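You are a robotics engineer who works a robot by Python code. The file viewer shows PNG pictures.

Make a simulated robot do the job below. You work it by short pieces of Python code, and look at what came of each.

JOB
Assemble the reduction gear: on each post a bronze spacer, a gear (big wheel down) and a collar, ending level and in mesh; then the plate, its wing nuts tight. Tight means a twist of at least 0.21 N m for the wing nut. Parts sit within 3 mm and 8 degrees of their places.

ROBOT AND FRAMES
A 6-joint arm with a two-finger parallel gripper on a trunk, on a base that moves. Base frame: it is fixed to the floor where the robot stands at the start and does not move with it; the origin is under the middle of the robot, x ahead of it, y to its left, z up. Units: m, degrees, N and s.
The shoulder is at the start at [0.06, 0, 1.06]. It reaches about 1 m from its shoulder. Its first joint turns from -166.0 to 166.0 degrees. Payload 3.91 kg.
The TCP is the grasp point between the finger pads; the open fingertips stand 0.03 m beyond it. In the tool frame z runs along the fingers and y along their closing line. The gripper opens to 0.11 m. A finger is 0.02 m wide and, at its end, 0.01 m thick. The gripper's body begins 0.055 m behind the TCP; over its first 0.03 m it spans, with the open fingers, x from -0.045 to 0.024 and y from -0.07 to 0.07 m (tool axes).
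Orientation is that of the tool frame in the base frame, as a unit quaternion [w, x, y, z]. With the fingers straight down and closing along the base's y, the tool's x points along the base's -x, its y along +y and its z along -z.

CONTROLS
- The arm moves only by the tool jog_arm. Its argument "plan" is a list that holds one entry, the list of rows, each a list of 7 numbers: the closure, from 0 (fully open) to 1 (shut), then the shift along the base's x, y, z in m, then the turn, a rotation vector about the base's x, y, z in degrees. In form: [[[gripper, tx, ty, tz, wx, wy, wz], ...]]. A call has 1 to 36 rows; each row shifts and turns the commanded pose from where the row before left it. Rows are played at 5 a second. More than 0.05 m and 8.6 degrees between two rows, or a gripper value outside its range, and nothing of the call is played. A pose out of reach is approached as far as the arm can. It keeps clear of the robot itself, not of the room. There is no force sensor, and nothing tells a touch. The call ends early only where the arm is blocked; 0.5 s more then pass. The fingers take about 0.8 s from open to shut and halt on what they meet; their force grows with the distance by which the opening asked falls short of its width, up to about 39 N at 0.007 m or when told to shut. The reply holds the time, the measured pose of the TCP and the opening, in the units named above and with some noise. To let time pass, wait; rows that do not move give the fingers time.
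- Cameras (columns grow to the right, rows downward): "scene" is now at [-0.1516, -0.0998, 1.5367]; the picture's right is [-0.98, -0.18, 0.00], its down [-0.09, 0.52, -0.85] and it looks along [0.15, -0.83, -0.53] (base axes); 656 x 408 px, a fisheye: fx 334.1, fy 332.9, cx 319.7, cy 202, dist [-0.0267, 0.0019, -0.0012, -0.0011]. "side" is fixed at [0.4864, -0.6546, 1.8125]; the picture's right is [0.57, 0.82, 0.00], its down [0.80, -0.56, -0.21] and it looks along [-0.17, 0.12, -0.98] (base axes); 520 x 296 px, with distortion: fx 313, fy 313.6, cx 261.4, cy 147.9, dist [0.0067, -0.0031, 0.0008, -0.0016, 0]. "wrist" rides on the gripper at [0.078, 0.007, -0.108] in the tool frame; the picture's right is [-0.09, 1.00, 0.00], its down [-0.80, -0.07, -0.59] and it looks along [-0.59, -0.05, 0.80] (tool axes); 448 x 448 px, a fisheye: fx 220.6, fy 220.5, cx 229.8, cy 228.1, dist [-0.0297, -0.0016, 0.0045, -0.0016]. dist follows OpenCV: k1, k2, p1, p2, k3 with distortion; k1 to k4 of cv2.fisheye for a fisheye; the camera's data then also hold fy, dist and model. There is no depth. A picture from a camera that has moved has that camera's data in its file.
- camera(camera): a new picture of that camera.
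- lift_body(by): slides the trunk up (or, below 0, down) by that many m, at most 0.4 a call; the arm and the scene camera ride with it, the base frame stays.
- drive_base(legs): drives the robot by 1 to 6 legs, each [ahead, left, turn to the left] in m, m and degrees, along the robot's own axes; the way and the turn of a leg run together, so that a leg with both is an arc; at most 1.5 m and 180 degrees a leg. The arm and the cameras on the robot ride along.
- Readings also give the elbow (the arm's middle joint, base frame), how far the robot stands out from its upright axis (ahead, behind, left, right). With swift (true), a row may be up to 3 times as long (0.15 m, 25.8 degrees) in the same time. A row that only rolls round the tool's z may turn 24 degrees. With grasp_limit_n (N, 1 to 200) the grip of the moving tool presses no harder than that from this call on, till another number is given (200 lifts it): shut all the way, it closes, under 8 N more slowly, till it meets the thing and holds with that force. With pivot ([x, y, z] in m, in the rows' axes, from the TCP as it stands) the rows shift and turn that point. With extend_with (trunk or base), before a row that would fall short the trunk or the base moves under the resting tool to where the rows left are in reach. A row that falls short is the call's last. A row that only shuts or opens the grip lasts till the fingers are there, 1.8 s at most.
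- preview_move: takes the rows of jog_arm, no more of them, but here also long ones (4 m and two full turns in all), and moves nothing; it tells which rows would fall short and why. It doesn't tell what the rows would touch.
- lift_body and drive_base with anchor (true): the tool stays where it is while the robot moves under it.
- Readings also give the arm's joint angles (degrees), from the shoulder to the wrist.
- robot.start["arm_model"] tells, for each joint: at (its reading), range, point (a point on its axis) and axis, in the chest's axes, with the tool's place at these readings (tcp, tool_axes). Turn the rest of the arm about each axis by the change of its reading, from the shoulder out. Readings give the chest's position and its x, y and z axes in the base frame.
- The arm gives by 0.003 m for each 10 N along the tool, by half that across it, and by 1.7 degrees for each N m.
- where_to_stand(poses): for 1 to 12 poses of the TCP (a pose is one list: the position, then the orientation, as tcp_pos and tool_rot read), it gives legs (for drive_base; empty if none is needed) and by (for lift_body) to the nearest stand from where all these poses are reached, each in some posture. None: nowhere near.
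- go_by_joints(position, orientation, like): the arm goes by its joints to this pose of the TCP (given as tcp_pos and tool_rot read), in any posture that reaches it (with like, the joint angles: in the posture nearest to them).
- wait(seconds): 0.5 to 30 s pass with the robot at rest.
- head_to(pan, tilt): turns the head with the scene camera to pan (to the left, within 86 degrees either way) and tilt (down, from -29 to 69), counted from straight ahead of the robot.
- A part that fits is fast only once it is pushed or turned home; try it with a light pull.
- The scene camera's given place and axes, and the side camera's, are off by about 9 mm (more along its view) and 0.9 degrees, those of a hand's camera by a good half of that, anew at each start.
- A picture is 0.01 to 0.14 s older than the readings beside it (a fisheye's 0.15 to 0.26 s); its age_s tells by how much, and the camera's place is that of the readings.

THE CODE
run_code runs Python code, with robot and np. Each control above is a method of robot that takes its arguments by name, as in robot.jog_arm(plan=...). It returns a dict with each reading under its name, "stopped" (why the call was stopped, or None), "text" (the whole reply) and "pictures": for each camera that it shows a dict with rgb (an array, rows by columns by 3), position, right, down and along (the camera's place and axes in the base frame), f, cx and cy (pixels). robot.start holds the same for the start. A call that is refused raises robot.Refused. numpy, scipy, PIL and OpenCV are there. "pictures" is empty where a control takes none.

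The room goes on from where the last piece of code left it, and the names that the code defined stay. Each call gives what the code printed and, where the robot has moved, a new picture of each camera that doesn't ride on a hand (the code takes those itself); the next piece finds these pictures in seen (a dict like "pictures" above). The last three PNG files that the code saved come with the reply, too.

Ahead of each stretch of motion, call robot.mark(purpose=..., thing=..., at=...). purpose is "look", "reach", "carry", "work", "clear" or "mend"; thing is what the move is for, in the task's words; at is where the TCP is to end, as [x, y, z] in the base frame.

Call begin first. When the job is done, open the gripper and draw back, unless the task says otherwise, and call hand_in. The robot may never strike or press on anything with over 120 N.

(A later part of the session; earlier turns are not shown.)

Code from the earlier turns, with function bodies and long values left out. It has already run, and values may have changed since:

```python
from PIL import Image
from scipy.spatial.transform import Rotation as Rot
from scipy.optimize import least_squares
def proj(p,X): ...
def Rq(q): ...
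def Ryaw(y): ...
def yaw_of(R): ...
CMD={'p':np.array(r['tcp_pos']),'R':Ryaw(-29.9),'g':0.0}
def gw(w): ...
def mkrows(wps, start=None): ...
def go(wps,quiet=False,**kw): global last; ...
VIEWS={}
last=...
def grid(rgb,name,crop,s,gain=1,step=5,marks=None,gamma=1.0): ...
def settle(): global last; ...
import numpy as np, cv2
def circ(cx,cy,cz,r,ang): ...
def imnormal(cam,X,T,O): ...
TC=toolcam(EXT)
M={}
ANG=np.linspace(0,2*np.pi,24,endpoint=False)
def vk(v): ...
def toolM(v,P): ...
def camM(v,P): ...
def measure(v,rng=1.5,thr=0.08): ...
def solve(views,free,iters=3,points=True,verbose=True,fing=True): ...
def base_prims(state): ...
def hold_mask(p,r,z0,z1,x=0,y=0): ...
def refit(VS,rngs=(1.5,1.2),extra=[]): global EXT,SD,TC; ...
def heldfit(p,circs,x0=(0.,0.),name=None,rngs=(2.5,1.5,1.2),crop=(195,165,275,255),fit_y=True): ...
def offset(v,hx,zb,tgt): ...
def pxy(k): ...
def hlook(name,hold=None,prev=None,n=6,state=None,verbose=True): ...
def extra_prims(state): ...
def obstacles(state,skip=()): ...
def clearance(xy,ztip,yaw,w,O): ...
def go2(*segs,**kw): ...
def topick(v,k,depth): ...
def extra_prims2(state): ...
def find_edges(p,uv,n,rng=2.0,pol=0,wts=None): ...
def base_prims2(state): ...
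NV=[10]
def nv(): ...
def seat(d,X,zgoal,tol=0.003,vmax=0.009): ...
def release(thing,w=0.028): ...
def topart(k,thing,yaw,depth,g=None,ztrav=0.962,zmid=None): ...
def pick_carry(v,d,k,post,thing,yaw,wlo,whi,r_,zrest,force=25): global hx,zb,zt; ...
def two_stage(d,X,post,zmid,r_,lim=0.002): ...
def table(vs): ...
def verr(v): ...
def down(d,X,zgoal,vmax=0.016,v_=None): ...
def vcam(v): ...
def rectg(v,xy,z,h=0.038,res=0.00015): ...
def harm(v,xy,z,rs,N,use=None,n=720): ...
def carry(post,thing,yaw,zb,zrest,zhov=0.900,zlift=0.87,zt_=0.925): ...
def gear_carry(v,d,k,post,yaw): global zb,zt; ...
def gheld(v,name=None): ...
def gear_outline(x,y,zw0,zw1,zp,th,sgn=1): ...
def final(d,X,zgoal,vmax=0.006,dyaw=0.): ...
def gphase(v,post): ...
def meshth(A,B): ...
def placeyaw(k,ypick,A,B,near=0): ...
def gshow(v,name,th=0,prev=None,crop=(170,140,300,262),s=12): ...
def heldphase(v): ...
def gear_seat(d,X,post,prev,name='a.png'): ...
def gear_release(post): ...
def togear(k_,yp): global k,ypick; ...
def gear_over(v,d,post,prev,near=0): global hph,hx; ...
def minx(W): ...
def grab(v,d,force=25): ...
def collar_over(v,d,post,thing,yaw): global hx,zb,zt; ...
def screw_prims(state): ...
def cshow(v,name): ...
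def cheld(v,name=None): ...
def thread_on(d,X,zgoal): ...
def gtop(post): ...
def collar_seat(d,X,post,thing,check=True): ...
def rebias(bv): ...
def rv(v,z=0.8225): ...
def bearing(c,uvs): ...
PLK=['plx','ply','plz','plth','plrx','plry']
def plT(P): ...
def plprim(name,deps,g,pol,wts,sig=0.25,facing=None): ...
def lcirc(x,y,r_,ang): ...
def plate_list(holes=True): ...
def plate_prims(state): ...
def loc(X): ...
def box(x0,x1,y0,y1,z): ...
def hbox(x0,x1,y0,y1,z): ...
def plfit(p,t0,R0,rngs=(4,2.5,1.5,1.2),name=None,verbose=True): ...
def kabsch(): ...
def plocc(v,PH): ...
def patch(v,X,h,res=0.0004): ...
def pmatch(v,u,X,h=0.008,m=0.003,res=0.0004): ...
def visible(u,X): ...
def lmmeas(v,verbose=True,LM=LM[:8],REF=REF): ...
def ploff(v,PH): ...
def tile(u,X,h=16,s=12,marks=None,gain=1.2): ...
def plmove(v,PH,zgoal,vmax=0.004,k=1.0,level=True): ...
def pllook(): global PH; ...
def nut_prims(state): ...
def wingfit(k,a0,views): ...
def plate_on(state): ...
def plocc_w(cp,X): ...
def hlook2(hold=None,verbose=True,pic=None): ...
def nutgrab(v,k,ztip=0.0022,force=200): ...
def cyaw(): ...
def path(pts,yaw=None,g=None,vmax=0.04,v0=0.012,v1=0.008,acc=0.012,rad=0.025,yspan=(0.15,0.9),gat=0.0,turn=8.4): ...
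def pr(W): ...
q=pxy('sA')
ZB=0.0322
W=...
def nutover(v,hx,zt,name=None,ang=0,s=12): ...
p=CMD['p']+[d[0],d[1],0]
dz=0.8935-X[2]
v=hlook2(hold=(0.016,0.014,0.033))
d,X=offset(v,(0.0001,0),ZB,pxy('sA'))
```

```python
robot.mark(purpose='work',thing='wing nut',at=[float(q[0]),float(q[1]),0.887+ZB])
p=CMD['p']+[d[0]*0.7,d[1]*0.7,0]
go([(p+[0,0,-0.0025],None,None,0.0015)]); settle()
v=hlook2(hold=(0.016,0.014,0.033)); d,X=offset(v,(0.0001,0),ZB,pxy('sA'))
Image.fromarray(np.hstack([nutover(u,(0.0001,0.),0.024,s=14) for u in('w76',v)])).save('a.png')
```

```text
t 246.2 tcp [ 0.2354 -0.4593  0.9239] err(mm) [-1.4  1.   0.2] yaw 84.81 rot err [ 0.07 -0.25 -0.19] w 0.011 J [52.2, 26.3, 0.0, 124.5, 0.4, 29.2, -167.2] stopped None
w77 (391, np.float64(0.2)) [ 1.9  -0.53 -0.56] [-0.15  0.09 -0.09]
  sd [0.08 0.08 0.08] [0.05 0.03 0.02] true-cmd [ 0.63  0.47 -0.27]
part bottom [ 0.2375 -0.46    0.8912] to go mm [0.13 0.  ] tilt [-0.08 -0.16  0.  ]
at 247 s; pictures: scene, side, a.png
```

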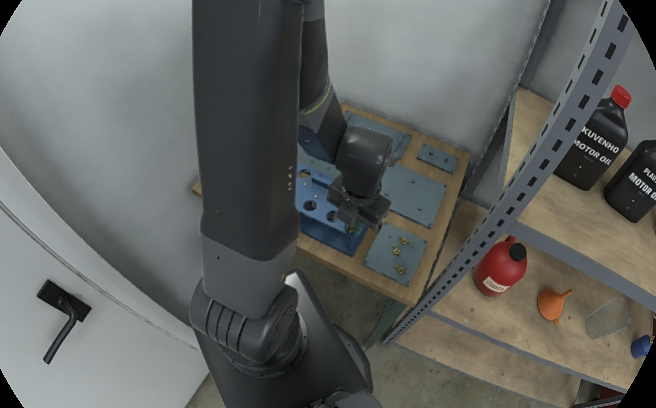

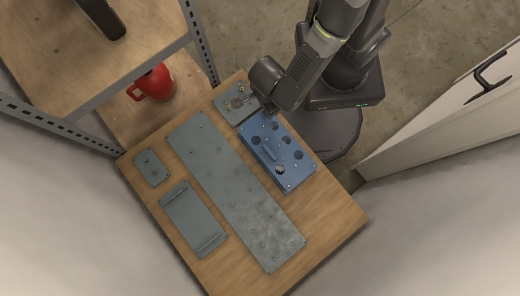

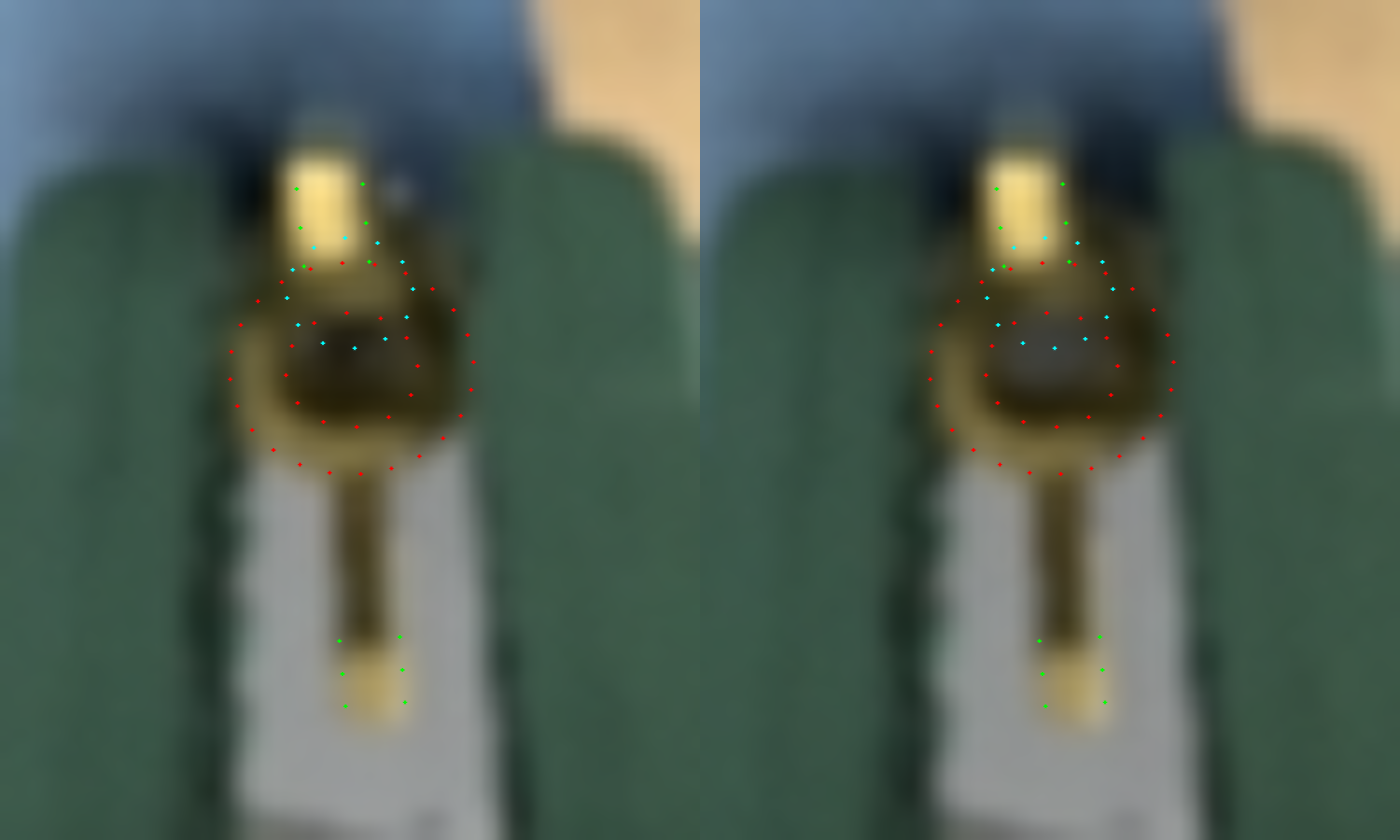

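```python
p=CMD['p']
go([(p+[0,0,-0.003],None,None,0.0015)]); settle()
v=hlook2(hold=(0.016,0.014,0.033)); d,X=offset(v,(0.0001,0),ZB,pxy('sA'))
Image.fromarray(np.hstack([nutover(u,(0.0001,0.),0.024,s=14) for u in('w77',v)])).save('a.png')
```

```text
t 247.3 tcp [ 0.2367 -0.4586  0.9227] err(mm) [-0.1  1.7  2. ] yaw 84.81 rot err [-0.09 -0.24 -0.19] w 0.011 J [52.1, 26.5, 0.0, 124.7, 0.3, 28.7, -167.1] stopped None
w78 (385, np.float64(0.19)) [ 0.9  -0.92 -0.52] [-0.13  0.08 -0.08]
  sd [0.08 0.08 0.08] [0.04 0.03 0.02] true-cmd [0.94 0.77 1.47]
part bottom [ 0.2378 -0.4597  0.89  ] to go mm [-0.18 -0.22] tilt [-0.22 -0.16  0.  ]
at 248 s; pictures: scene, side, a.png
```

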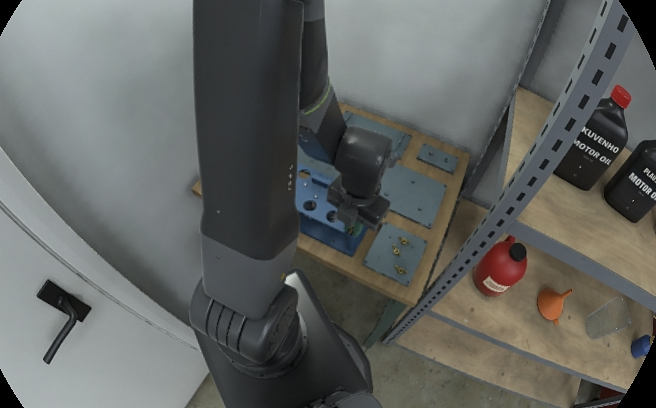

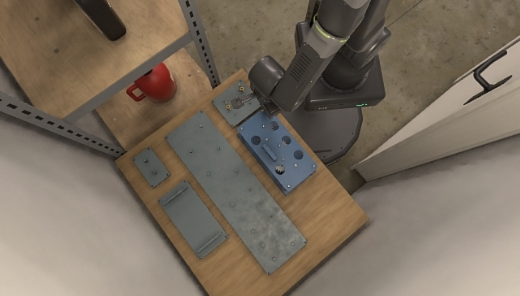

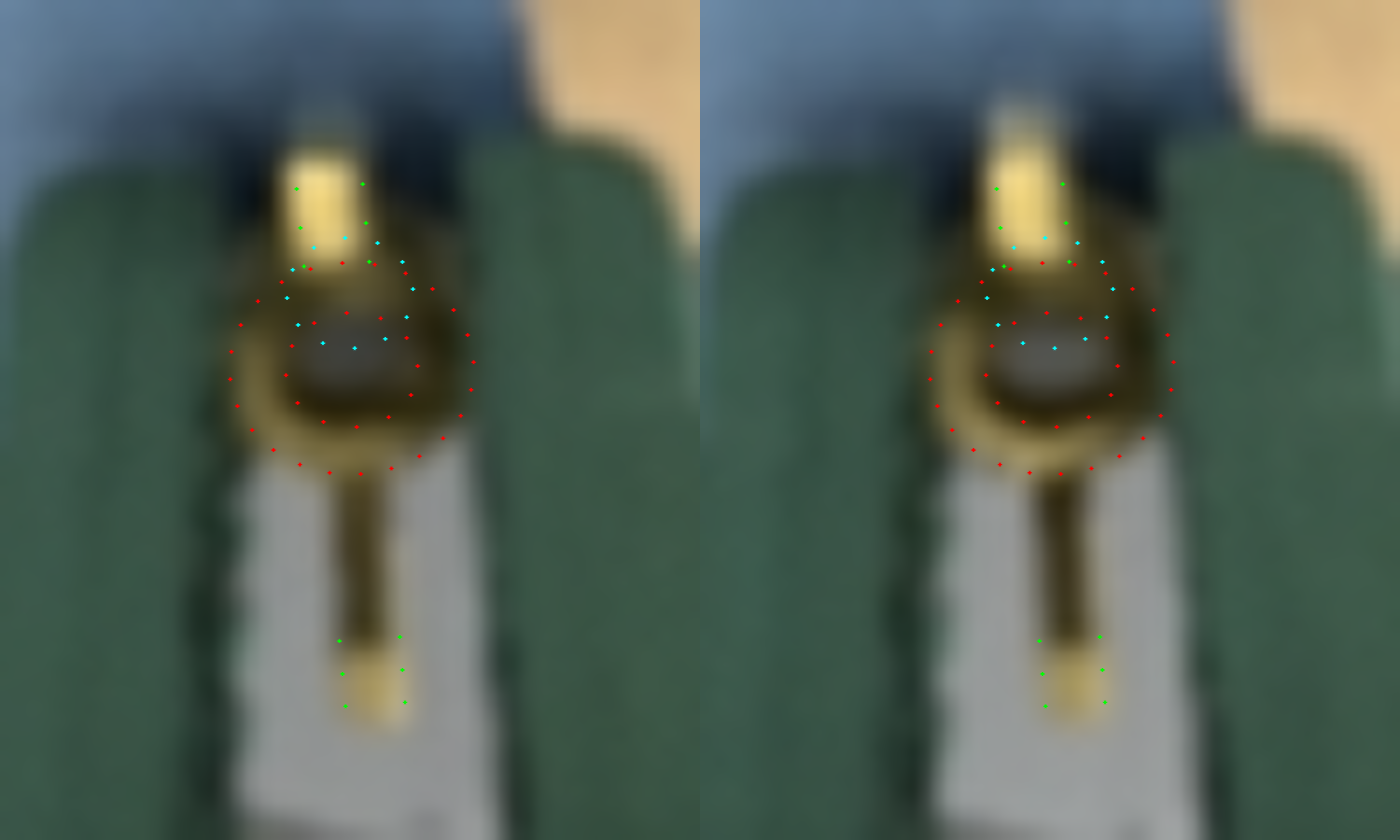

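```python
def roll(deg,step=18,dz=0.,g=None,quiet=False,pre=[]):
    n=int(np.ceil(abs(deg)/step)); y0=cyaw(); W=list(pre)
    if dz: W.append((CMD['p']+[0,0,dz],None,g))
    W+=[(None,Ryaw(y0+deg*(i+1)/n),g,0.05,24) for i in range(n)]
    return go(W,quiet=quiet)
TL=[]
def nutlook(stud,hx=(0.0001,0),pic='a.png'):
    settle(); u='w%d'%NV[0]; v=hlook2(hold=(0.016,0.014,0.033)); d,X=offset(v,hx,ZB,pxy(stud))
    yt=yaw_of(Rot.from_matrix(toolM(v,M)[1])); lag=(yt-cyaw()+180)%360-180; lr=(yaw_of(Rq(last['tool_rot']))-cyaw()+180)%360-180
    print('yaw cmd %.1f lag vision %.2f reading %.2f  nut above plate %.2f mm  width %.4f'%(cyaw(),lag,lr,(X[2]-M['plz'])*1e3,last['width'])); TL.append((v,stud,cyaw(),lag,lr,X[2]))
    Image.fromarray(np.hstack([nutover(w,hx,ZB-0.0082,s=12) for w in(u,v)])).save(pic); return v,d,X
roll(-90,15); v,d,X=nutlook('sA')
```

```text
t 249.4 tcp [ 0.2376 -0.4602  0.9218] err(mm) [0.8 0.1 1.1] yaw -4.81 rot err [-0.24 -0.22  0.19] w 0.011 J [52.1, 26.5, 0.0, 124.6, 0.6, 28.6, -77.8] stopped None
w79 (234, np.float64(0.16)) [0.21 0.32 0.17] [ 0.01 -0.1   0.05]
  sd [0.18 0.11 0.17] [0.04 0.08 0.04] true-cmd [1.04 0.42 1.26]
part bottom [ 0.2379 -0.46    0.8898] to go mm [-0.28  0.03] tilt [-0.23 -0.32 -0.  ]
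yaw cmd -5.0 lag vision 0.23 reading 0.19  nut above plate 2.87 mm  width 0.0110
at 250 s; pictures: scene, side, a.png
```

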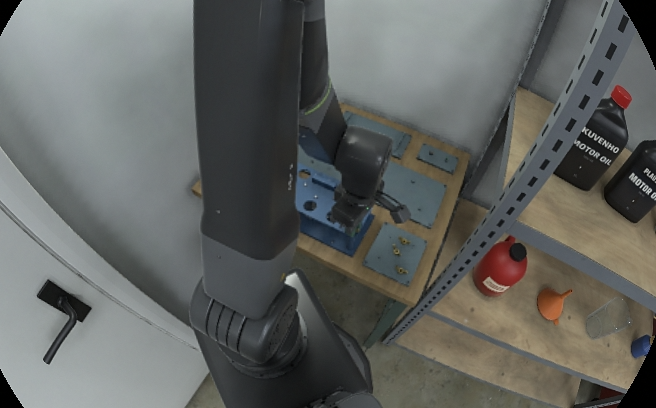

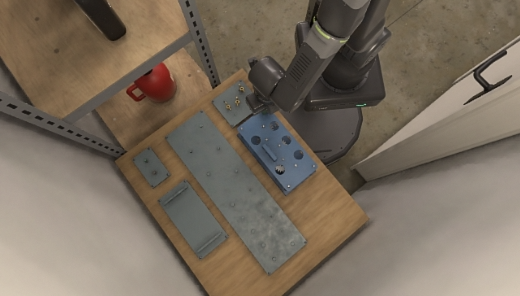

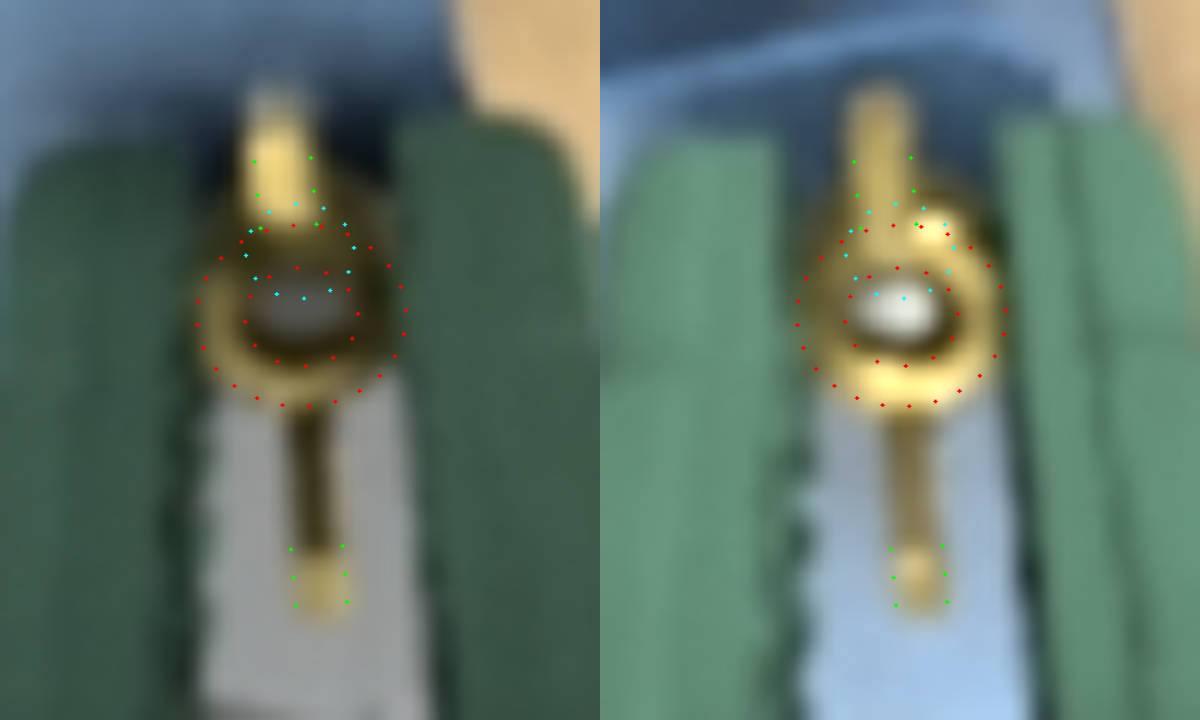

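```python
roll(-120,20); v,d,X=nutlook('sA',pic='b.png')
if TL[-1][3]<0.5:
    roll(-125,21,dz=-0.0005); v,d,X=nutlook('sA')
```

```text
t 251.6 tcp [ 0.2364 -0.4614  0.9206] err(mm) [-0.4 -1.1 -0.1] yaw -124.97 rot err [-0.3  -0.16  0.03] w 0.011 J [52.1, 26.6, 0.0, 124.7, 0.2, 28.3, 42.8] stopped None
w80 (196, np.float64(0.15)) [1.2  1.33 0.83] [-0.03  0.05  0.08]
  sd [0.09 0.1  0.13] [0.04 0.05 0.04] true-cmd [0.93 0.23 0.72]
part bottom [ 0.2377 -0.4601  0.8892] to go mm [-0.12  0.18] tilt [-0.28  0.05  0.  ]
yaw cmd -125.0 lag vision 0.10 reading 0.03  nut above plate 2.33 mm  width 0.0110
t 253.9 tcp [ 0.2371 -0.4598  0.9209] err(mm) [0.3 0.5 0.7] yaw 110.11 rot err [-0.07 -0.09  0.11] w 0.011 J [52.1, 26.7, 0.0, 124.8, 0.2, 28.3, 167.8] stopped None
w81 (316, np.float64(0.17)) [0.6  0.03 0.29] [-0.09  0.02 -0.1 ]
  sd [0.06 0.09 0.08] [0.05 0.03 0.03] true-cmd [0.94 0.53 0.98]
part bottom [ 0.2378 -0.4599  0.889 ] to go mm [-0.18 -0.03] tilt [-0.15 -0.08  0.  ]
yaw cmd -250.0 lag vision 0.01 reading 0.11  nut above plate 2.09 mm  width 0.0110
at 254 s; pictures: scene, side, b.png, a.png
```

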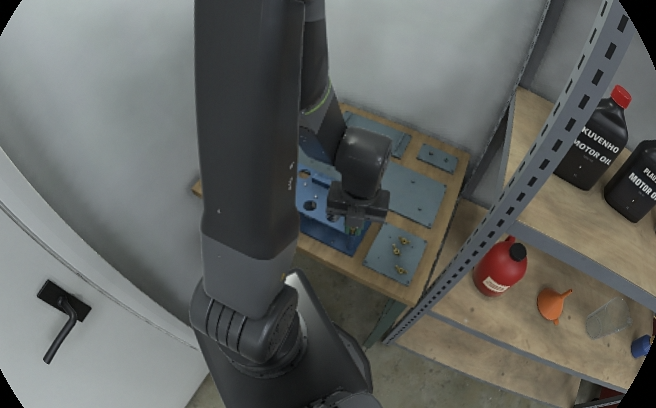

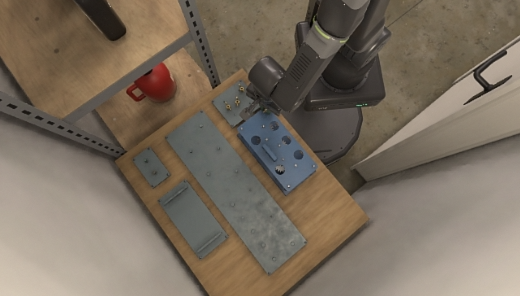

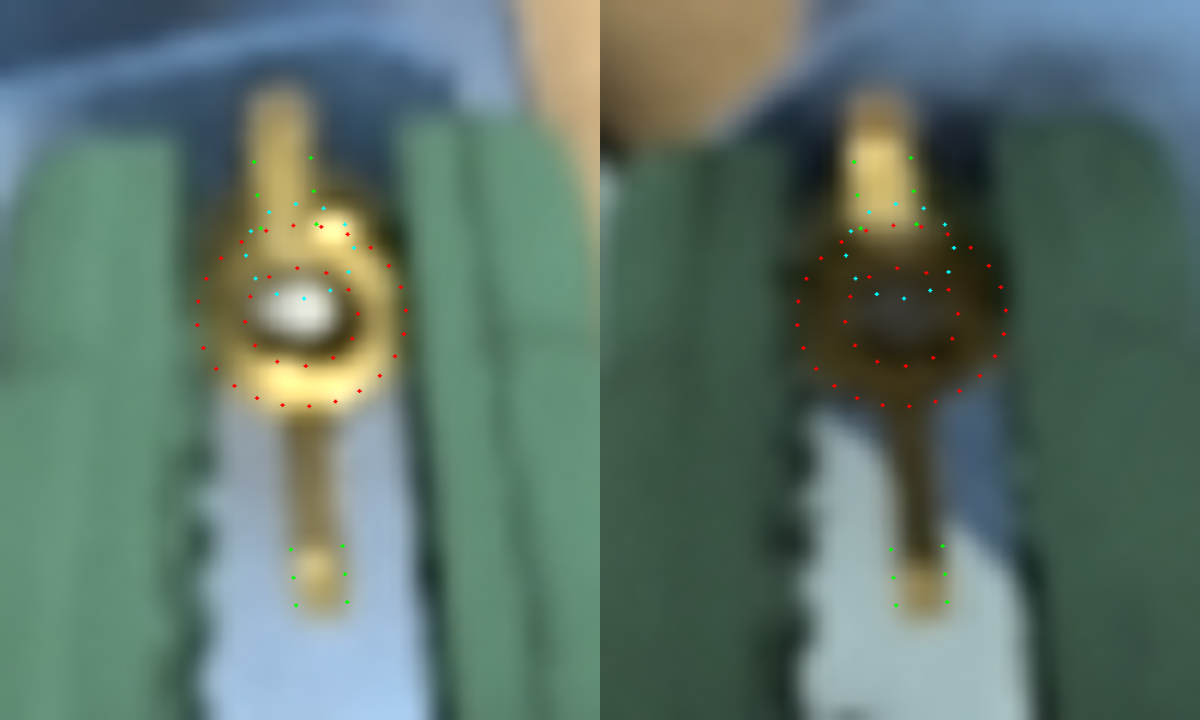

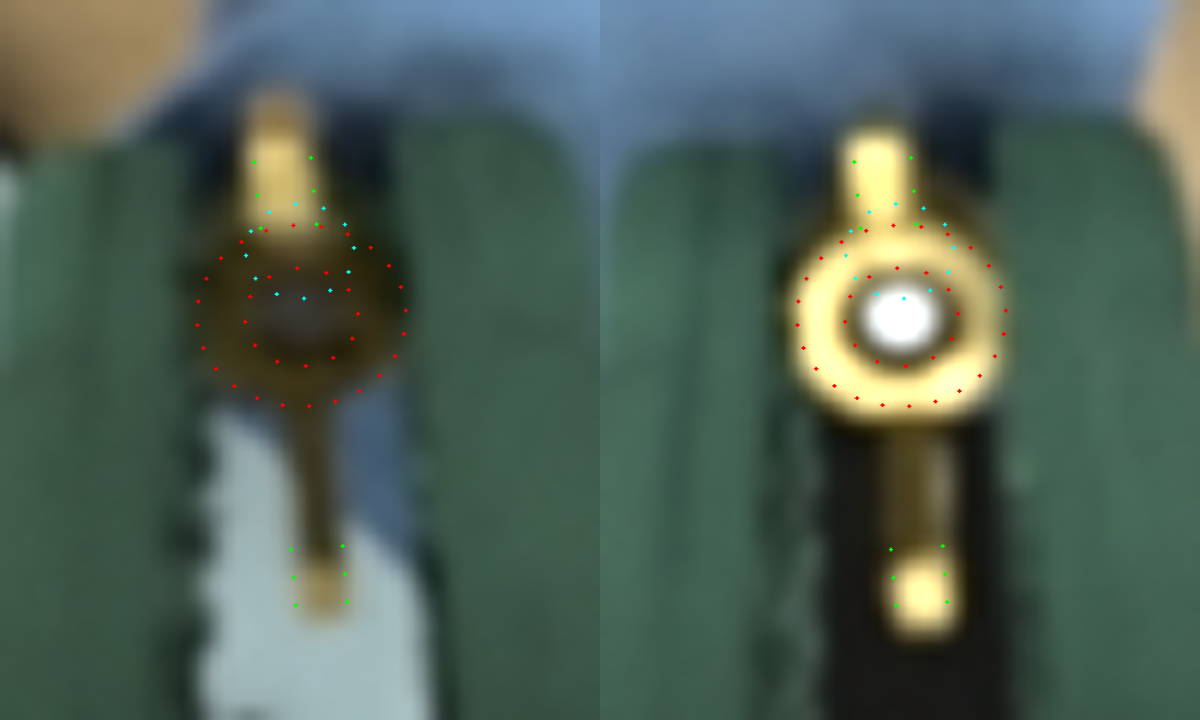

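```python
def backrows(B,w=0.039,close=True):
    y0=cyaw(); n=int(np.ceil(B/23.9))
    W=[(None,None,gw(w))]+[(None,Ryaw(y0+B*(i+1)/n),None,0.05,24) for i in range(n)]
    return W+([(None,None,None),(None,None,1.0)] if close else [])
go(backrows(338)); v,d,X=nutlook('sA')
```

```text
t 259.2 tcp [ 0.2381 -0.4592  0.92  ] err(mm) [ 1.3  1.1 -0.2] yaw 87.89 rot err [ 0.33  0.16 -0.11] w 0.012 J [51.8, 27.0, 0.0, 124.7, -0.2, 28.6, -169.6] stopped None
w82 (369, np.float64(0.19)) [-0.17 -0.05  0.03] [-0.14 -0.04  0.02]
  sd [0.06 0.08 0.08] [0.05 0.03 0.02] true-cmd [ 1.16  1.05 -0.18]
part bottom [ 0.2379 -0.4592  0.8878] to go mm [-0.25 -0.73] tilt [0.19 0.12 0.  ]
yaw cmd 88.0 lag vision -0.09 reading -0.11  nut above plate 0.93 mm  width 0.0120
at 260 s; pictures: scene, side, a.png
```

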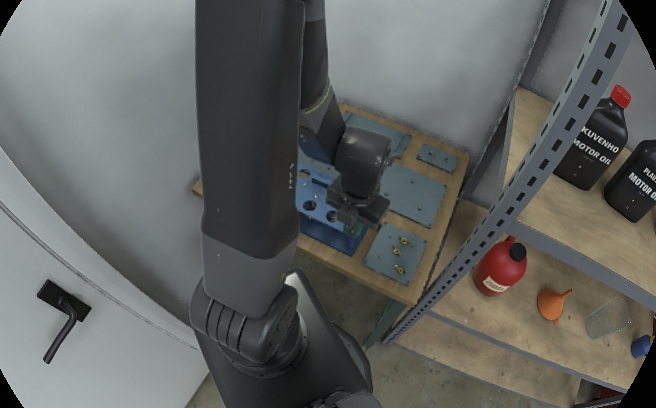

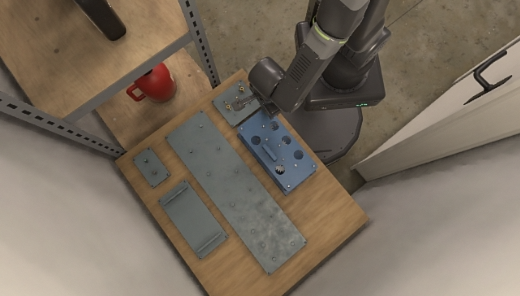

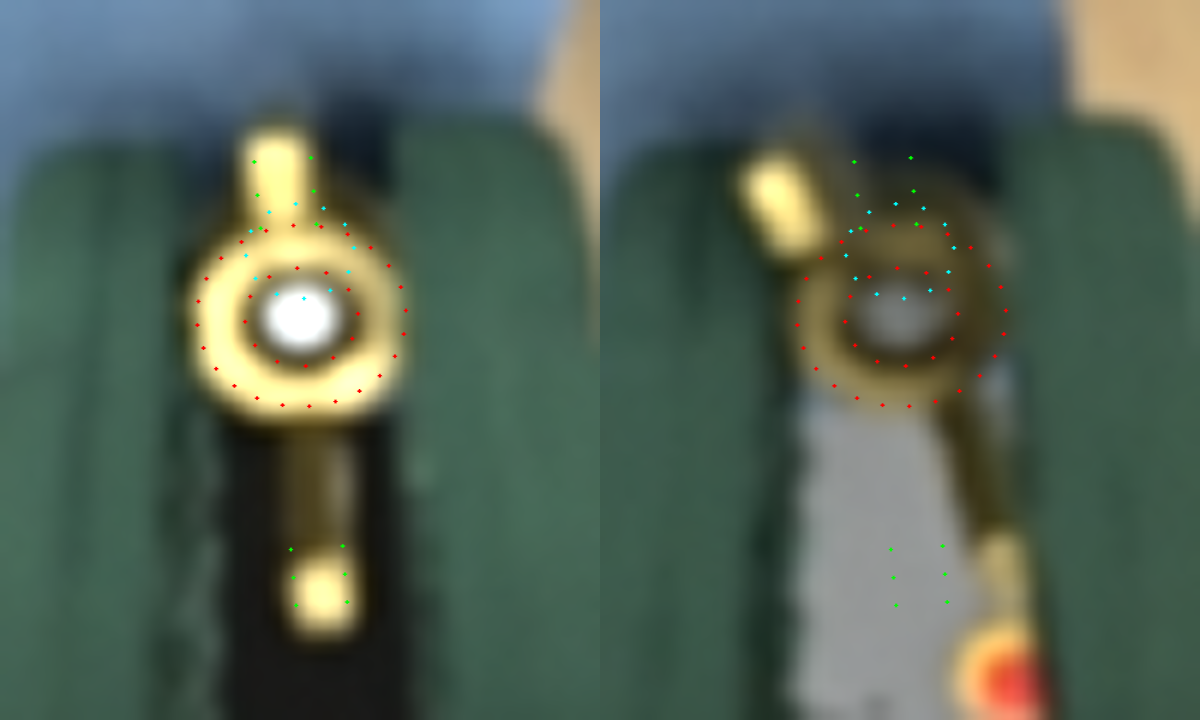

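```python
ZB=0.03104
def lagr(): return (yaw_of(Rq(last['tool_rot']))-cyaw()+180)%360-180
roll(-200,22.5); print('lag',lagr())
if lagr()<0.45:
    roll(-138,23)
v,d,X=nutlook('sA')
```

```text
t 261.9 tcp [ 0.2363 -0.4613  0.9187] err(mm) [-0.5 -1.  -1.5] yaw -112.18 rot err [-0.41 -0.   -0.17] w 0.012 J [52.0, 27.0, 0.0, 124.8, -0.2, 27.9, 30.4] stopped None
lag -0.1754994920208901
t 263.5 tcp [ 0.2364 -0.4595  0.9195] err(mm) [-0.4  0.8 -0.7] yaw 110.04 rot err [ 0.09 -0.07  0.04] w 0.012 J [52.1, 27.1, 0.0, 124.7, 0.0, 28.3, 168.1] stopped None
w83 (315, np.float64(0.19)) [ 1.12  0.18 -0.31] [ 0.02  0.03 -0.12]
  sd [0.06 0.08 0.08] [0.05 0.03 0.03] true-cmd [ 0.76  0.98 -1.03]
part bottom [ 0.2376 -0.4593  0.8881] to go mm [ 0.03 -0.62] tilt [ 0.12 -0.03 -0.  ]
yaw cmd -250.0 lag vision -0.01 reading 0.11  nut above plate 1.25 mm  width 0.0120
at 264 s; pictures: scene, side, a.png
```

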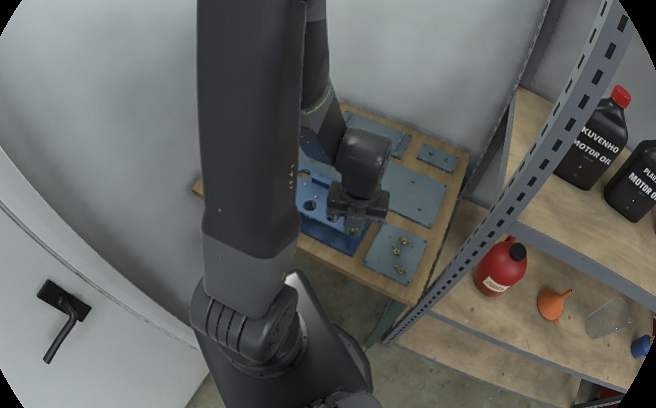

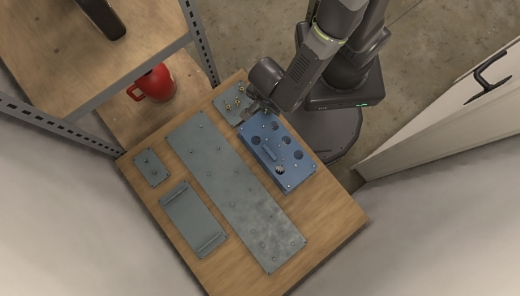

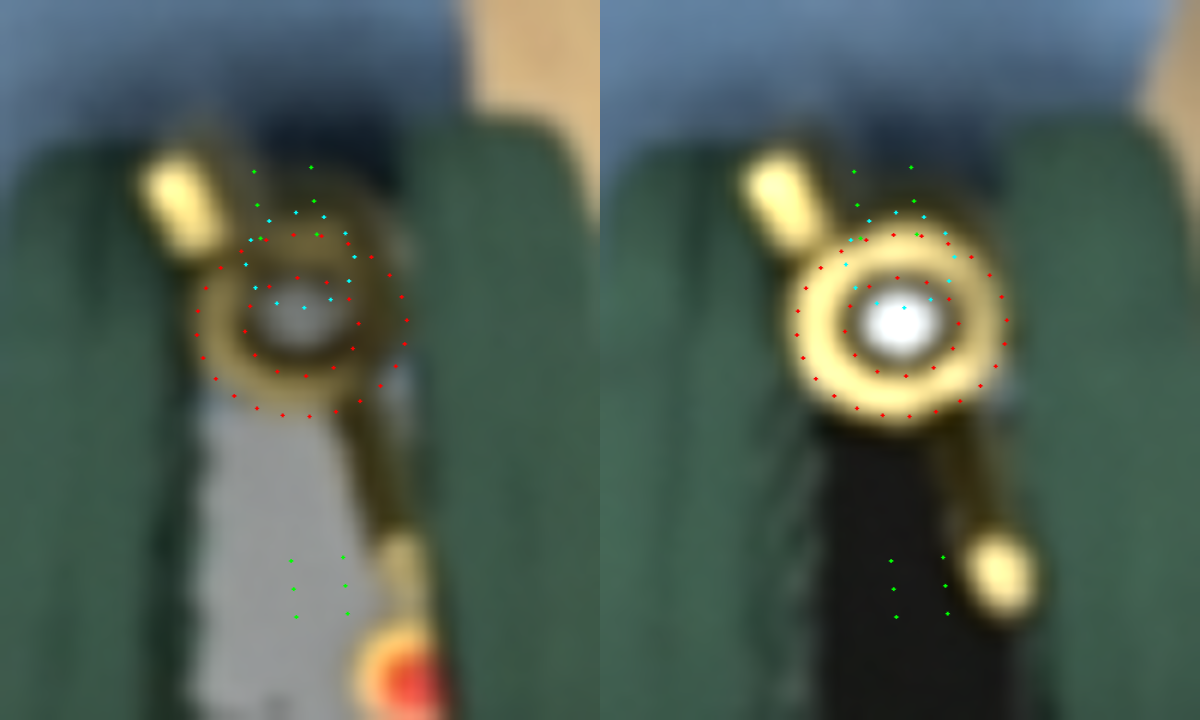

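```python
go(backrows(220)); z0=last['tcp_pos'][2]
roll(-110,22); print('lag',lagr())
if lagr()<0.45: roll(-110,22)
v,d,X=nutlook('sA')
```

```text
t 268.0 tcp [ 0.2372 -0.46    0.92  ] err(mm) [ 0.4  0.3 -0.2] yaw -29.91 rot err [ 0.11 -0.03  0.09] w 0.0117 J [51.9, 27.1, 0.0, 124.7, 0.0, 28.1, -51.7] stopped None
t 269.4 tcp [ 0.2371 -0.4596  0.9181] err(mm) [ 0.3  0.7 -2.1] yaw -140.23 rot err [ 0.11  0.04 -0.23] w 0.0113 J [51.9, 27.1, 0.0, 124.7, -0.2, 28.1, 58.6] stopped None
lag -0.22970645439110626
t 270.8 tcp [ 0.2368 -0.4601  0.9178] err(mm) [ 0.   0.2 -2.4] yaw 109.79 rot err [-0.29 -0.22 -0.21] w 0.0113 J [52.0, 27.1, 0.0, 124.8, 0.2, 27.7, 168.1] stopped None
w84 (314, np.float64(0.17)) [ 1.26 -0.61  1.05] [-0.02  0.09 -0.04]
  sd [0.06 0.08 0.08] [0.05 0.03 0.03] true-cmd [ 1.29 -0.41 -1.36]
part bottom [ 0.2382 -0.461   0.8878] to go mm [-0.55  1.  ] tilt [-0.31 -0.12  0.  ]
yaw cmd -250.0 lag vision -0.35 reading -0.30  nut above plate 0.91 mm  width 0.0113
at 271 s; pictures: scene, side, a.png
```

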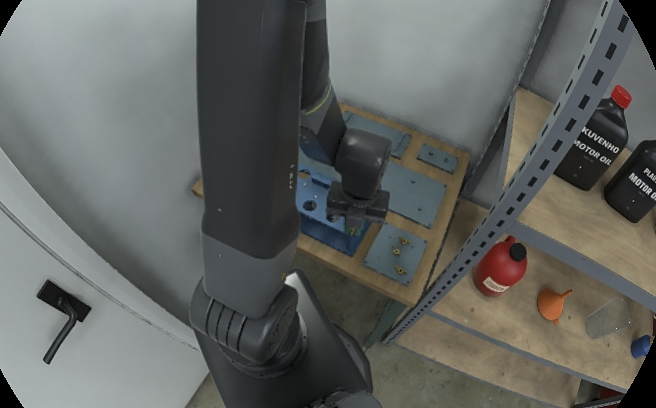

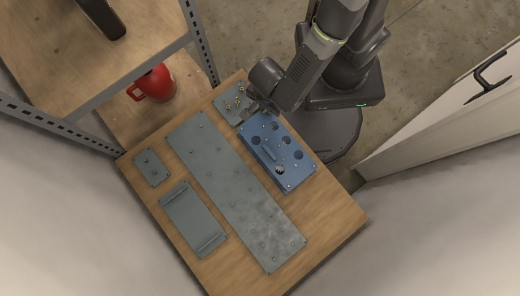

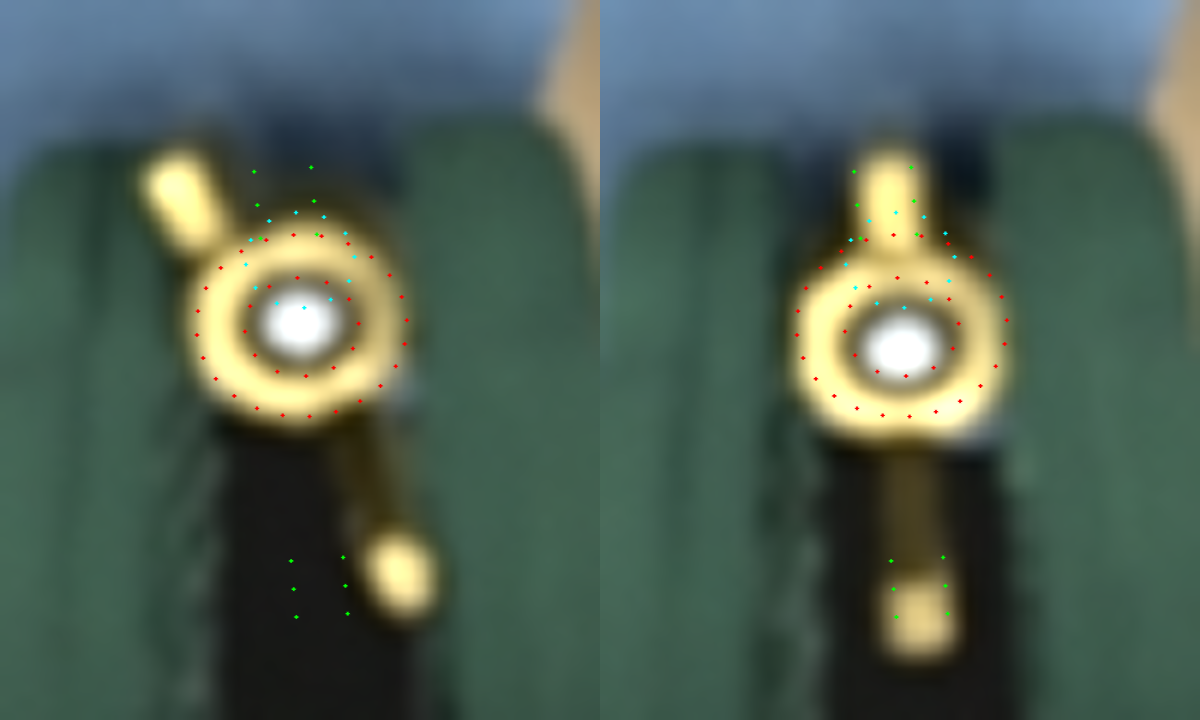

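```python
def lagavg():
    R=[robot.camera(camera='side') for _ in range(1)]
    return lagr()
go(backrows(338),grasp_limit_n=20); print('lag at grip',lagr())
tot=877; LG=[]
for s in [110]+[22]*10:
    roll(-s,22,quiet=True); tot+=s; LG.append((tot,round(lagr(),2),last['width'],last['tcp_pos'][2])); print(LG[-1],last['stopped'])
    if LG[-1][1]>0.6 or last['width']>0.0135 or last['stopped']: break
v,d,X=nutlook('sA')
```

```text
t 277.5 tcp [ 0.2376 -0.4588  0.9202] err(mm) [ 0.8  1.5 -0. ] yaw 87.89 rot err [ 0.08 -0.24 -0.11] w 0.0118 J [52.2, 26.9, 0.0, 124.7, 0.3, 28.3, -170.1] stopped None
lag at grip -0.10664076150530377
(987, np.float64(-0.15), 0.0118, 0.9197) None
(1009, np.float64(-0.41), 0.0118, 0.9197) None
(1031, np.float64(-0.43), 0.0118, 0.9196) None
(1053, np.float64(-0.38), 0.0118, 0.9191) None
(1075, np.float64(-0.36), 0.0118, 0.9191) None
(1097, np.float64(-0.35), 0.0118, 0.9191) None
(1119, np.float64(-0.46), 0.0118, 0.919) None
(1141, np.float64(-0.33), 0.0118, 0.919) None
(1163, np.float64(-0.42), 0.0118, 0.9195) None
(1185, np.float64(-0.24), 0.0118, 0.9195) None
(1207, np.float64(-0.26), 0.0118, 0.9194) None
w85 (301, np.float64(0.18)) [ 0.07 -0.37 -0.24] [-0.09  0.04 -0.07]
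  sd [0.06 0.08 0.08] [0.05 0.03 0.03] true-cmd [ 1.3   0.03 -1.05]
part bottom [ 0.238  -0.4603  0.8881] to go mm [-0.38  0.37] tilt [0.03 0.23 0.  ]
yaw cmd -242.0 lag vision -0.17 reading -0.10  nut above plate 1.22 mm  width 0.0118
at 286 s; pictures: scene, side, a.png
```

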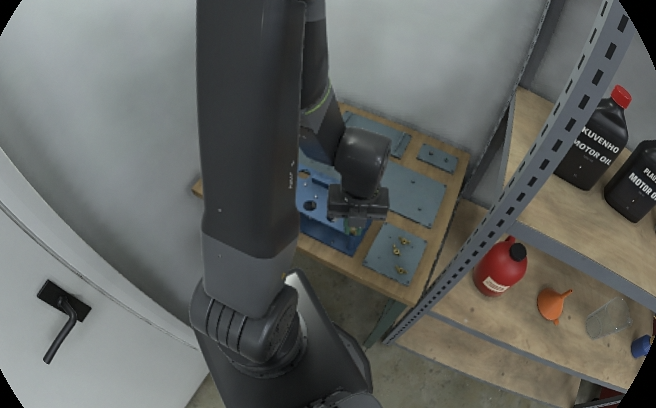

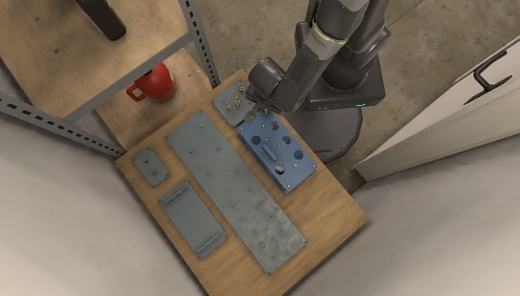

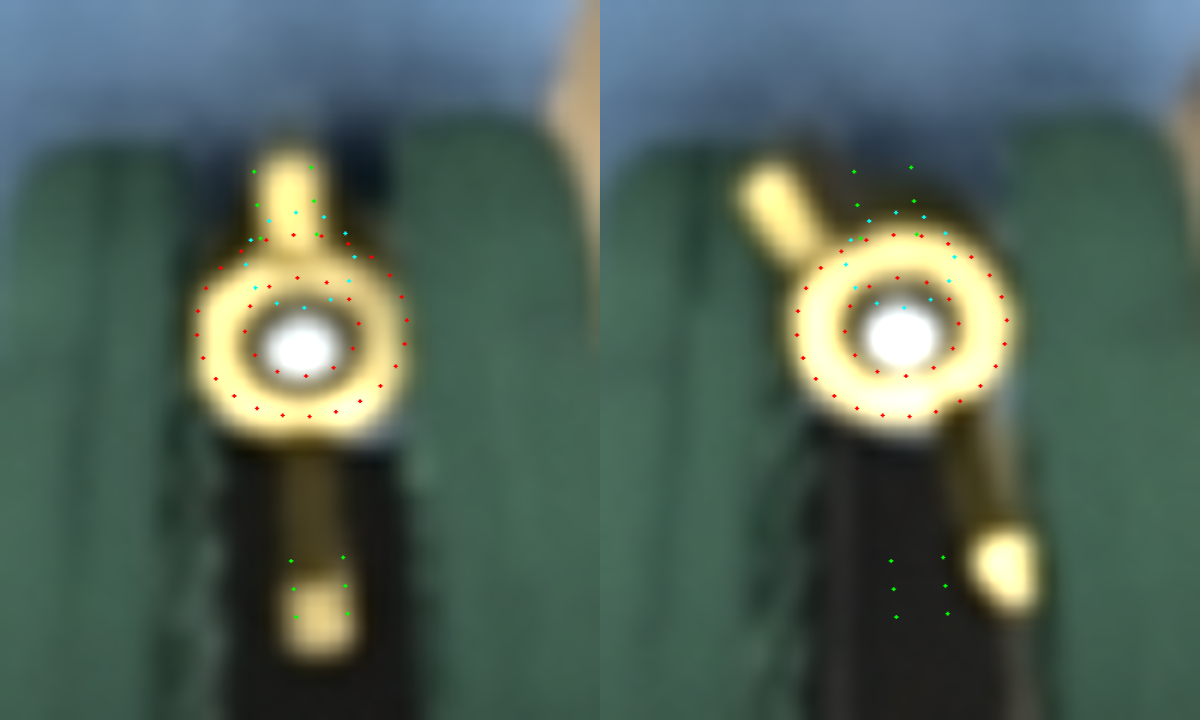

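```python
def ringfit(v,stud,z0=0.896):
    cam=camM(v,M); p=VIEWS[v]; pt,Rt=toolM(v,M)
    # ring centre and stud tip in pixels
    uv0=proj(cam,np.r_[pxy(stud),z0])[0]
    out={}
    for nm,r_,pol,wts in (('tip',0.0023,-1,[0,0,1]),('bore',0.0033,+1,[1,0,-1]),('rim',0.0061,-1,[1,0,-1])):
        z=z0; x=pxy(stud).copy()
        for rng in (2.,1.5,1.2):
            X,O=circ(*x,z,r_,ANG); uv,n=imnormal(cam,X,np.c_[-O[:,1],O[:,0],0*ANG],O); off,st,ok=find_edges(p,uv,n,rng,pol,wts); ok&=st>0.04
            if ok.sum()<6: break
            qq=(uv+off[:,None]*n)[ok]; nn=n[ok]
            def f(y):
                lat=Rt[:2,1]*y[1]; return ((proj(cam,circ(*(pxy(stud)+lat),y[0],y[2],ANG[ok])[0])-qq)*nn).sum(1)
            s=least_squares(f,[z,0,r_],x_scale=1e-3,loss='soft_l1',f_scale=0.2); z=s.x[0]; r_=s.x[2]; x=pxy(stud)+Rt[:2,1]*s.x[1]
        out[nm]=(round(z,4),round(r_*1e3,2),int(ok.sum()))
    return out
for u in ['w79','w81','w83','w84','w85']: print(u,ringfit(u,'sA'))
VS=['w75','w76','w77','w78','w79','w80','w81','w82','w83','w84','w85']
for u in VS: measure(u,1.2)
SD=solve(VS,['plx','ply','plz','plth','plrx','plry','stz']+[k for u in VS for k in vk(u)],3,verbose=False); print({k:(round(M[k],5),round(SD[k]*1e3,2)) for k in PLK+['stz']})
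for u in VS: print(u,np.round(toolM(u,M)[0],4))
```

```text
w79 {'tip': (np.float64(0.8973), np.float64(1.45), 24), 'bore': (np.float64(0.8982), np.float64(3.63), 22), 'rim': (np.float64(0.8985), np.float64(5.86), 22)}
w81 {'tip': (np.float64(0.8971), np.float64(1.63), 24), 'bore': (np.float64(0.8976), np.float64(3.85), 24), 'rim': (np.float64(0.8979), np.float64(5.87), 24)}
w83 {'tip': (np.float64(0.8969), np.float64(1.65), 24), 'bore': (np.float64(0.8969), np.float64(3.82), 24), 'rim': (np.float64(0.897), np.float64(5.83), 24)}
w84 {'tip': (np.float64(0.8968), np.float64(1.63), 24), 'bore': (np.float64(0.8963), np.float64(3.8), 24), 'rim': (np.float64(0.8962), np.float64(5.78), 24)}
w85 {'tip': (np.float64(0.8965), np.float64(1.59), 24), 'bore': (np.float64(0.8954), np.float64(3.87), 24), 'rim': (np.float64(0.8953), np.float64(5.91), 24)}
{'plx': (np.float64(0.35186), np.float64(0.06)), 'ply': (np.float64(-0.50163), np.float64(0.06)), 'plz': (np.float64(0.88733), np.float64(0.12)), 'plth': (np.float64(0.05777), np.float64(0.35)), 'plrx': (np.float64(0.00048), np.float64(0.87)), 'plry': (np.float64(-0.00358), np.float64(0.6)), 'stz': (np.float64(0.89707), np.float64(0.24))}
w75 [ 0.2379 -0.4603  0.9359]
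w76 [ 0.2376 -0.4602  0.9268]
w77 [ 0.2371 -0.4599  0.9237]
w78 [ 0.2374 -0.4596  0.9224]
w79 [ 0.2378 -0.4599  0.922 ]
w80 [ 0.2375 -0.4601  0.9217]
w81 [ 0.2375 -0.4598  0.9214]
w82 [ 0.2377 -0.4593  0.9203]
w83 [ 0.2373 -0.4594  0.9194]
w84 [ 0.2379 -0.4608  0.9191]
w85 [ 0.2379 -0.4603  0.9194]
at 286 s; pictures: none, as the robot has not moved
```

```python
go(backrows(182)); print('lag at grip',lagr())
for s in [22]*8:
    roll(-s,22,quiet=True); tot+=s; LG.append((tot,round(lagr(),2),last['width'],last['tcp_pos'][2])); print(LG[-1],last['stopped'])
    if LG[-1][1]>0.6 or last['width']>0.0135 or last['stopped']: break
v,d,X=nutlook('sA'); print(ringfit(v,'sA',0.895))
```

```text
t 290.3 tcp [ 0.236  -0.4609  0.9204] err(mm) [-0.8 -0.6  0.2] yaw -60.26 rot err [-0.1   0.06 -0.26] w 0.0118 J [51.9, 26.9, 0.0, 124.7, -0.1, 28.3, -21.3] stopped None
lag at grip -0.25715074341908917
(1229, np.float64(0.11), 0.0118, 0.9203) None
(1251, np.float64(0.03), 0.0118, 0.9203) None
(1273, np.float64(-0.15), 0.0118, 0.9202) None
(1295, np.float64(-0.31), 0.0118, 0.9201) None
(1317, np.float64(-0.24), 0.0118, 0.9201) None
(1339, np.float64(-0.29), 0.0118, 0.92) None
(1361, np.float64(-0.3), 0.0118, 0.92) None
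(1383, np.float64(-0.21), 0.0118, 0.9199) None
w86 (298, np.float64(0.17)) [2.08 0.34 0.14] [ 0.03 -0.06 -0.14]
  sd [0.06 0.09 0.09] [0.05 0.03 0.03] true-cmd [ 1.32 -0.16 -0.17]
part bottom [ 0.2381 -0.4606  0.889 ] to go mm [-0.5   0.66] tilt [-0.17  0.05 -0.  ]
yaw cmd -236.0 lag vision -0.35 reading -0.21  nut above plate 1.67 mm  width 0.0118
{'tip': (np.float64(0.8968), np.float64(1.56), 24), 'bore': (np.float64(0.8953), np.float64(3.85), 24), 'rim': (np.float64(0.8953), np.float64(5.94), 24)}
at 296 s; pictures: scene, side, a.png
```

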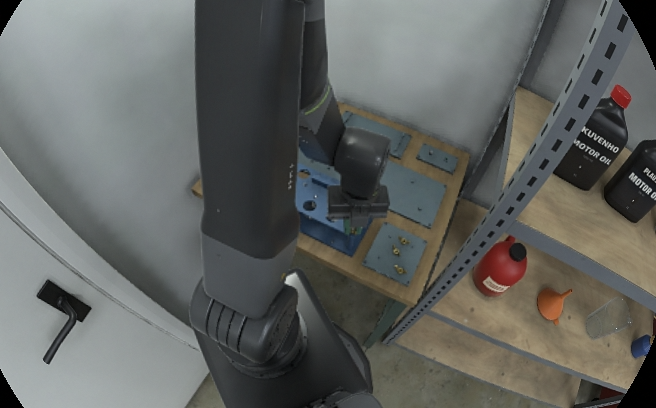

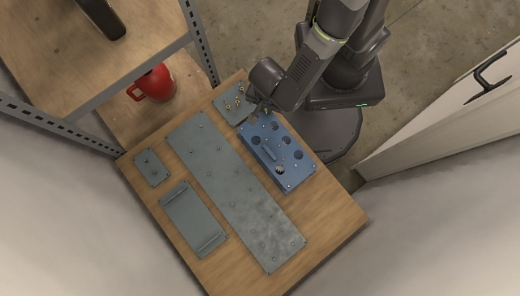

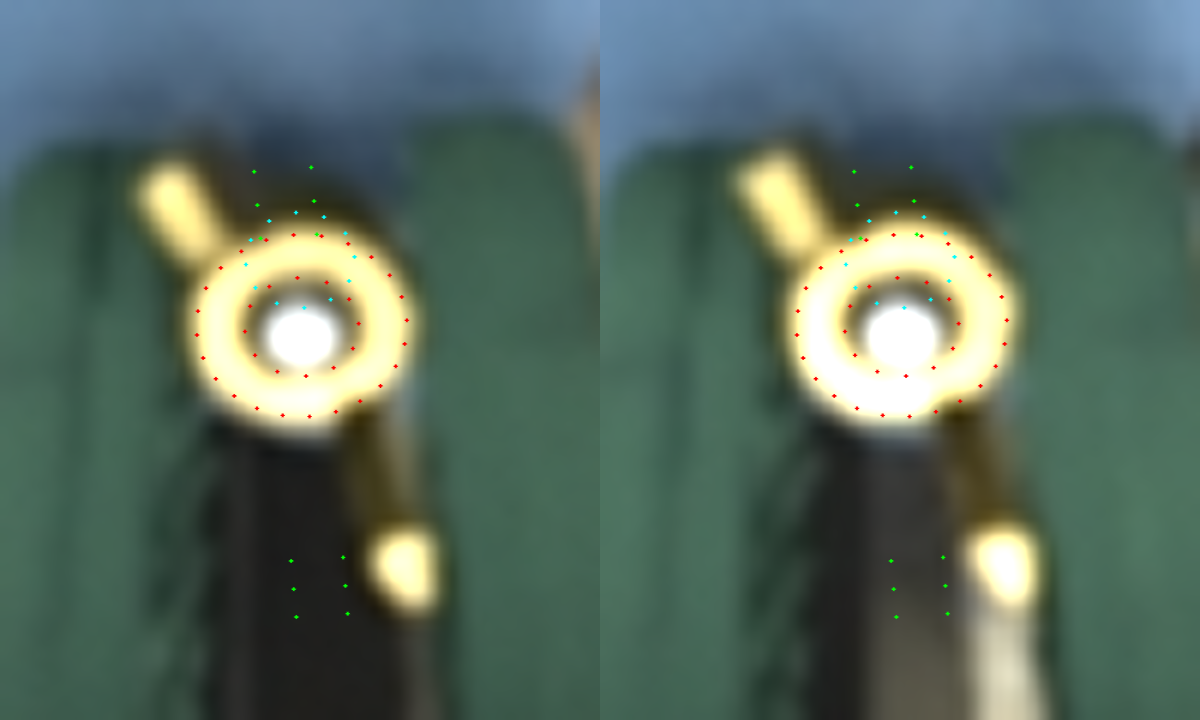

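```python
go(backrows(182)); print('lag at grip',lagr())
for s in [22]*9:
    roll(-s,22,quiet=True); tot+=s; LG.append((tot,round(lagr(),2),last['width'],last['tcp_pos'][2])); print(LG[-1],last['stopped'])
    if LG[-1][1]>0.6 or last['width']>0.0135 or last['stopped']: break
v,d,X=nutlook('sA'); print(ringfit(v,'sA',0.895))
```

```text
t 300.4 tcp [ 0.2366 -0.4602  0.9192] err(mm) [-0.2  0.1 -1. ] yaw -53.90 rot err [ 0.26 -0.    0.1 ] w 0.0118 J [52.0, 27.1, 0.0, 124.6, 0.0, 28.5, -28.0] stopped None
lag at grip 0.1011124948860811
(1405, np.float64(-0.03), 0.0118, 0.9192) None
(1427, np.float64(-0.03), 0.0118, 0.9192) None
(1449, np.float64(0.16), 0.0118, 0.9191) None
(1471, np.float64(-0.08), 0.0119, 0.9192) None
(1493, np.float64(-0.01), 0.0119, 0.9192) None
(1515, np.float64(0.16), 0.0122, 0.9192) None
(1537, np.float64(0.34), 0.0122, 0.9191) None
(1559, np.float64(0.46), 0.0123, 0.9191) None
(1581, np.float64(0.23), 0.0123, 0.9191) None
w87 (317, np.float64(0.18)) [ 1.11 -0.44  0.34] [-0.07  0.06 -0.03]
  sd [0.06 0.08 0.08] [0.05 0.03 0.03] true-cmd [ 1.24 -0.25 -0.77]
part bottom [ 0.238  -0.4609  0.8884] to go mm [-0.39  0.93] tilt [-0.48  0.08 -0.  ]
yaw cmd -252.0 lag vision -0.05 reading -0.02  nut above plate 1.07 mm  width 0.0123
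{'tip': (np.float64(0.8967), np.float64(1.57), 24), 'bore': (np.float64(0.8948), np.float64(3.8), 24), 'rim': (np.float64(0.8948), np.float64(5.86), 24)}
at 307 s; pictures: scene, side, a.png
```

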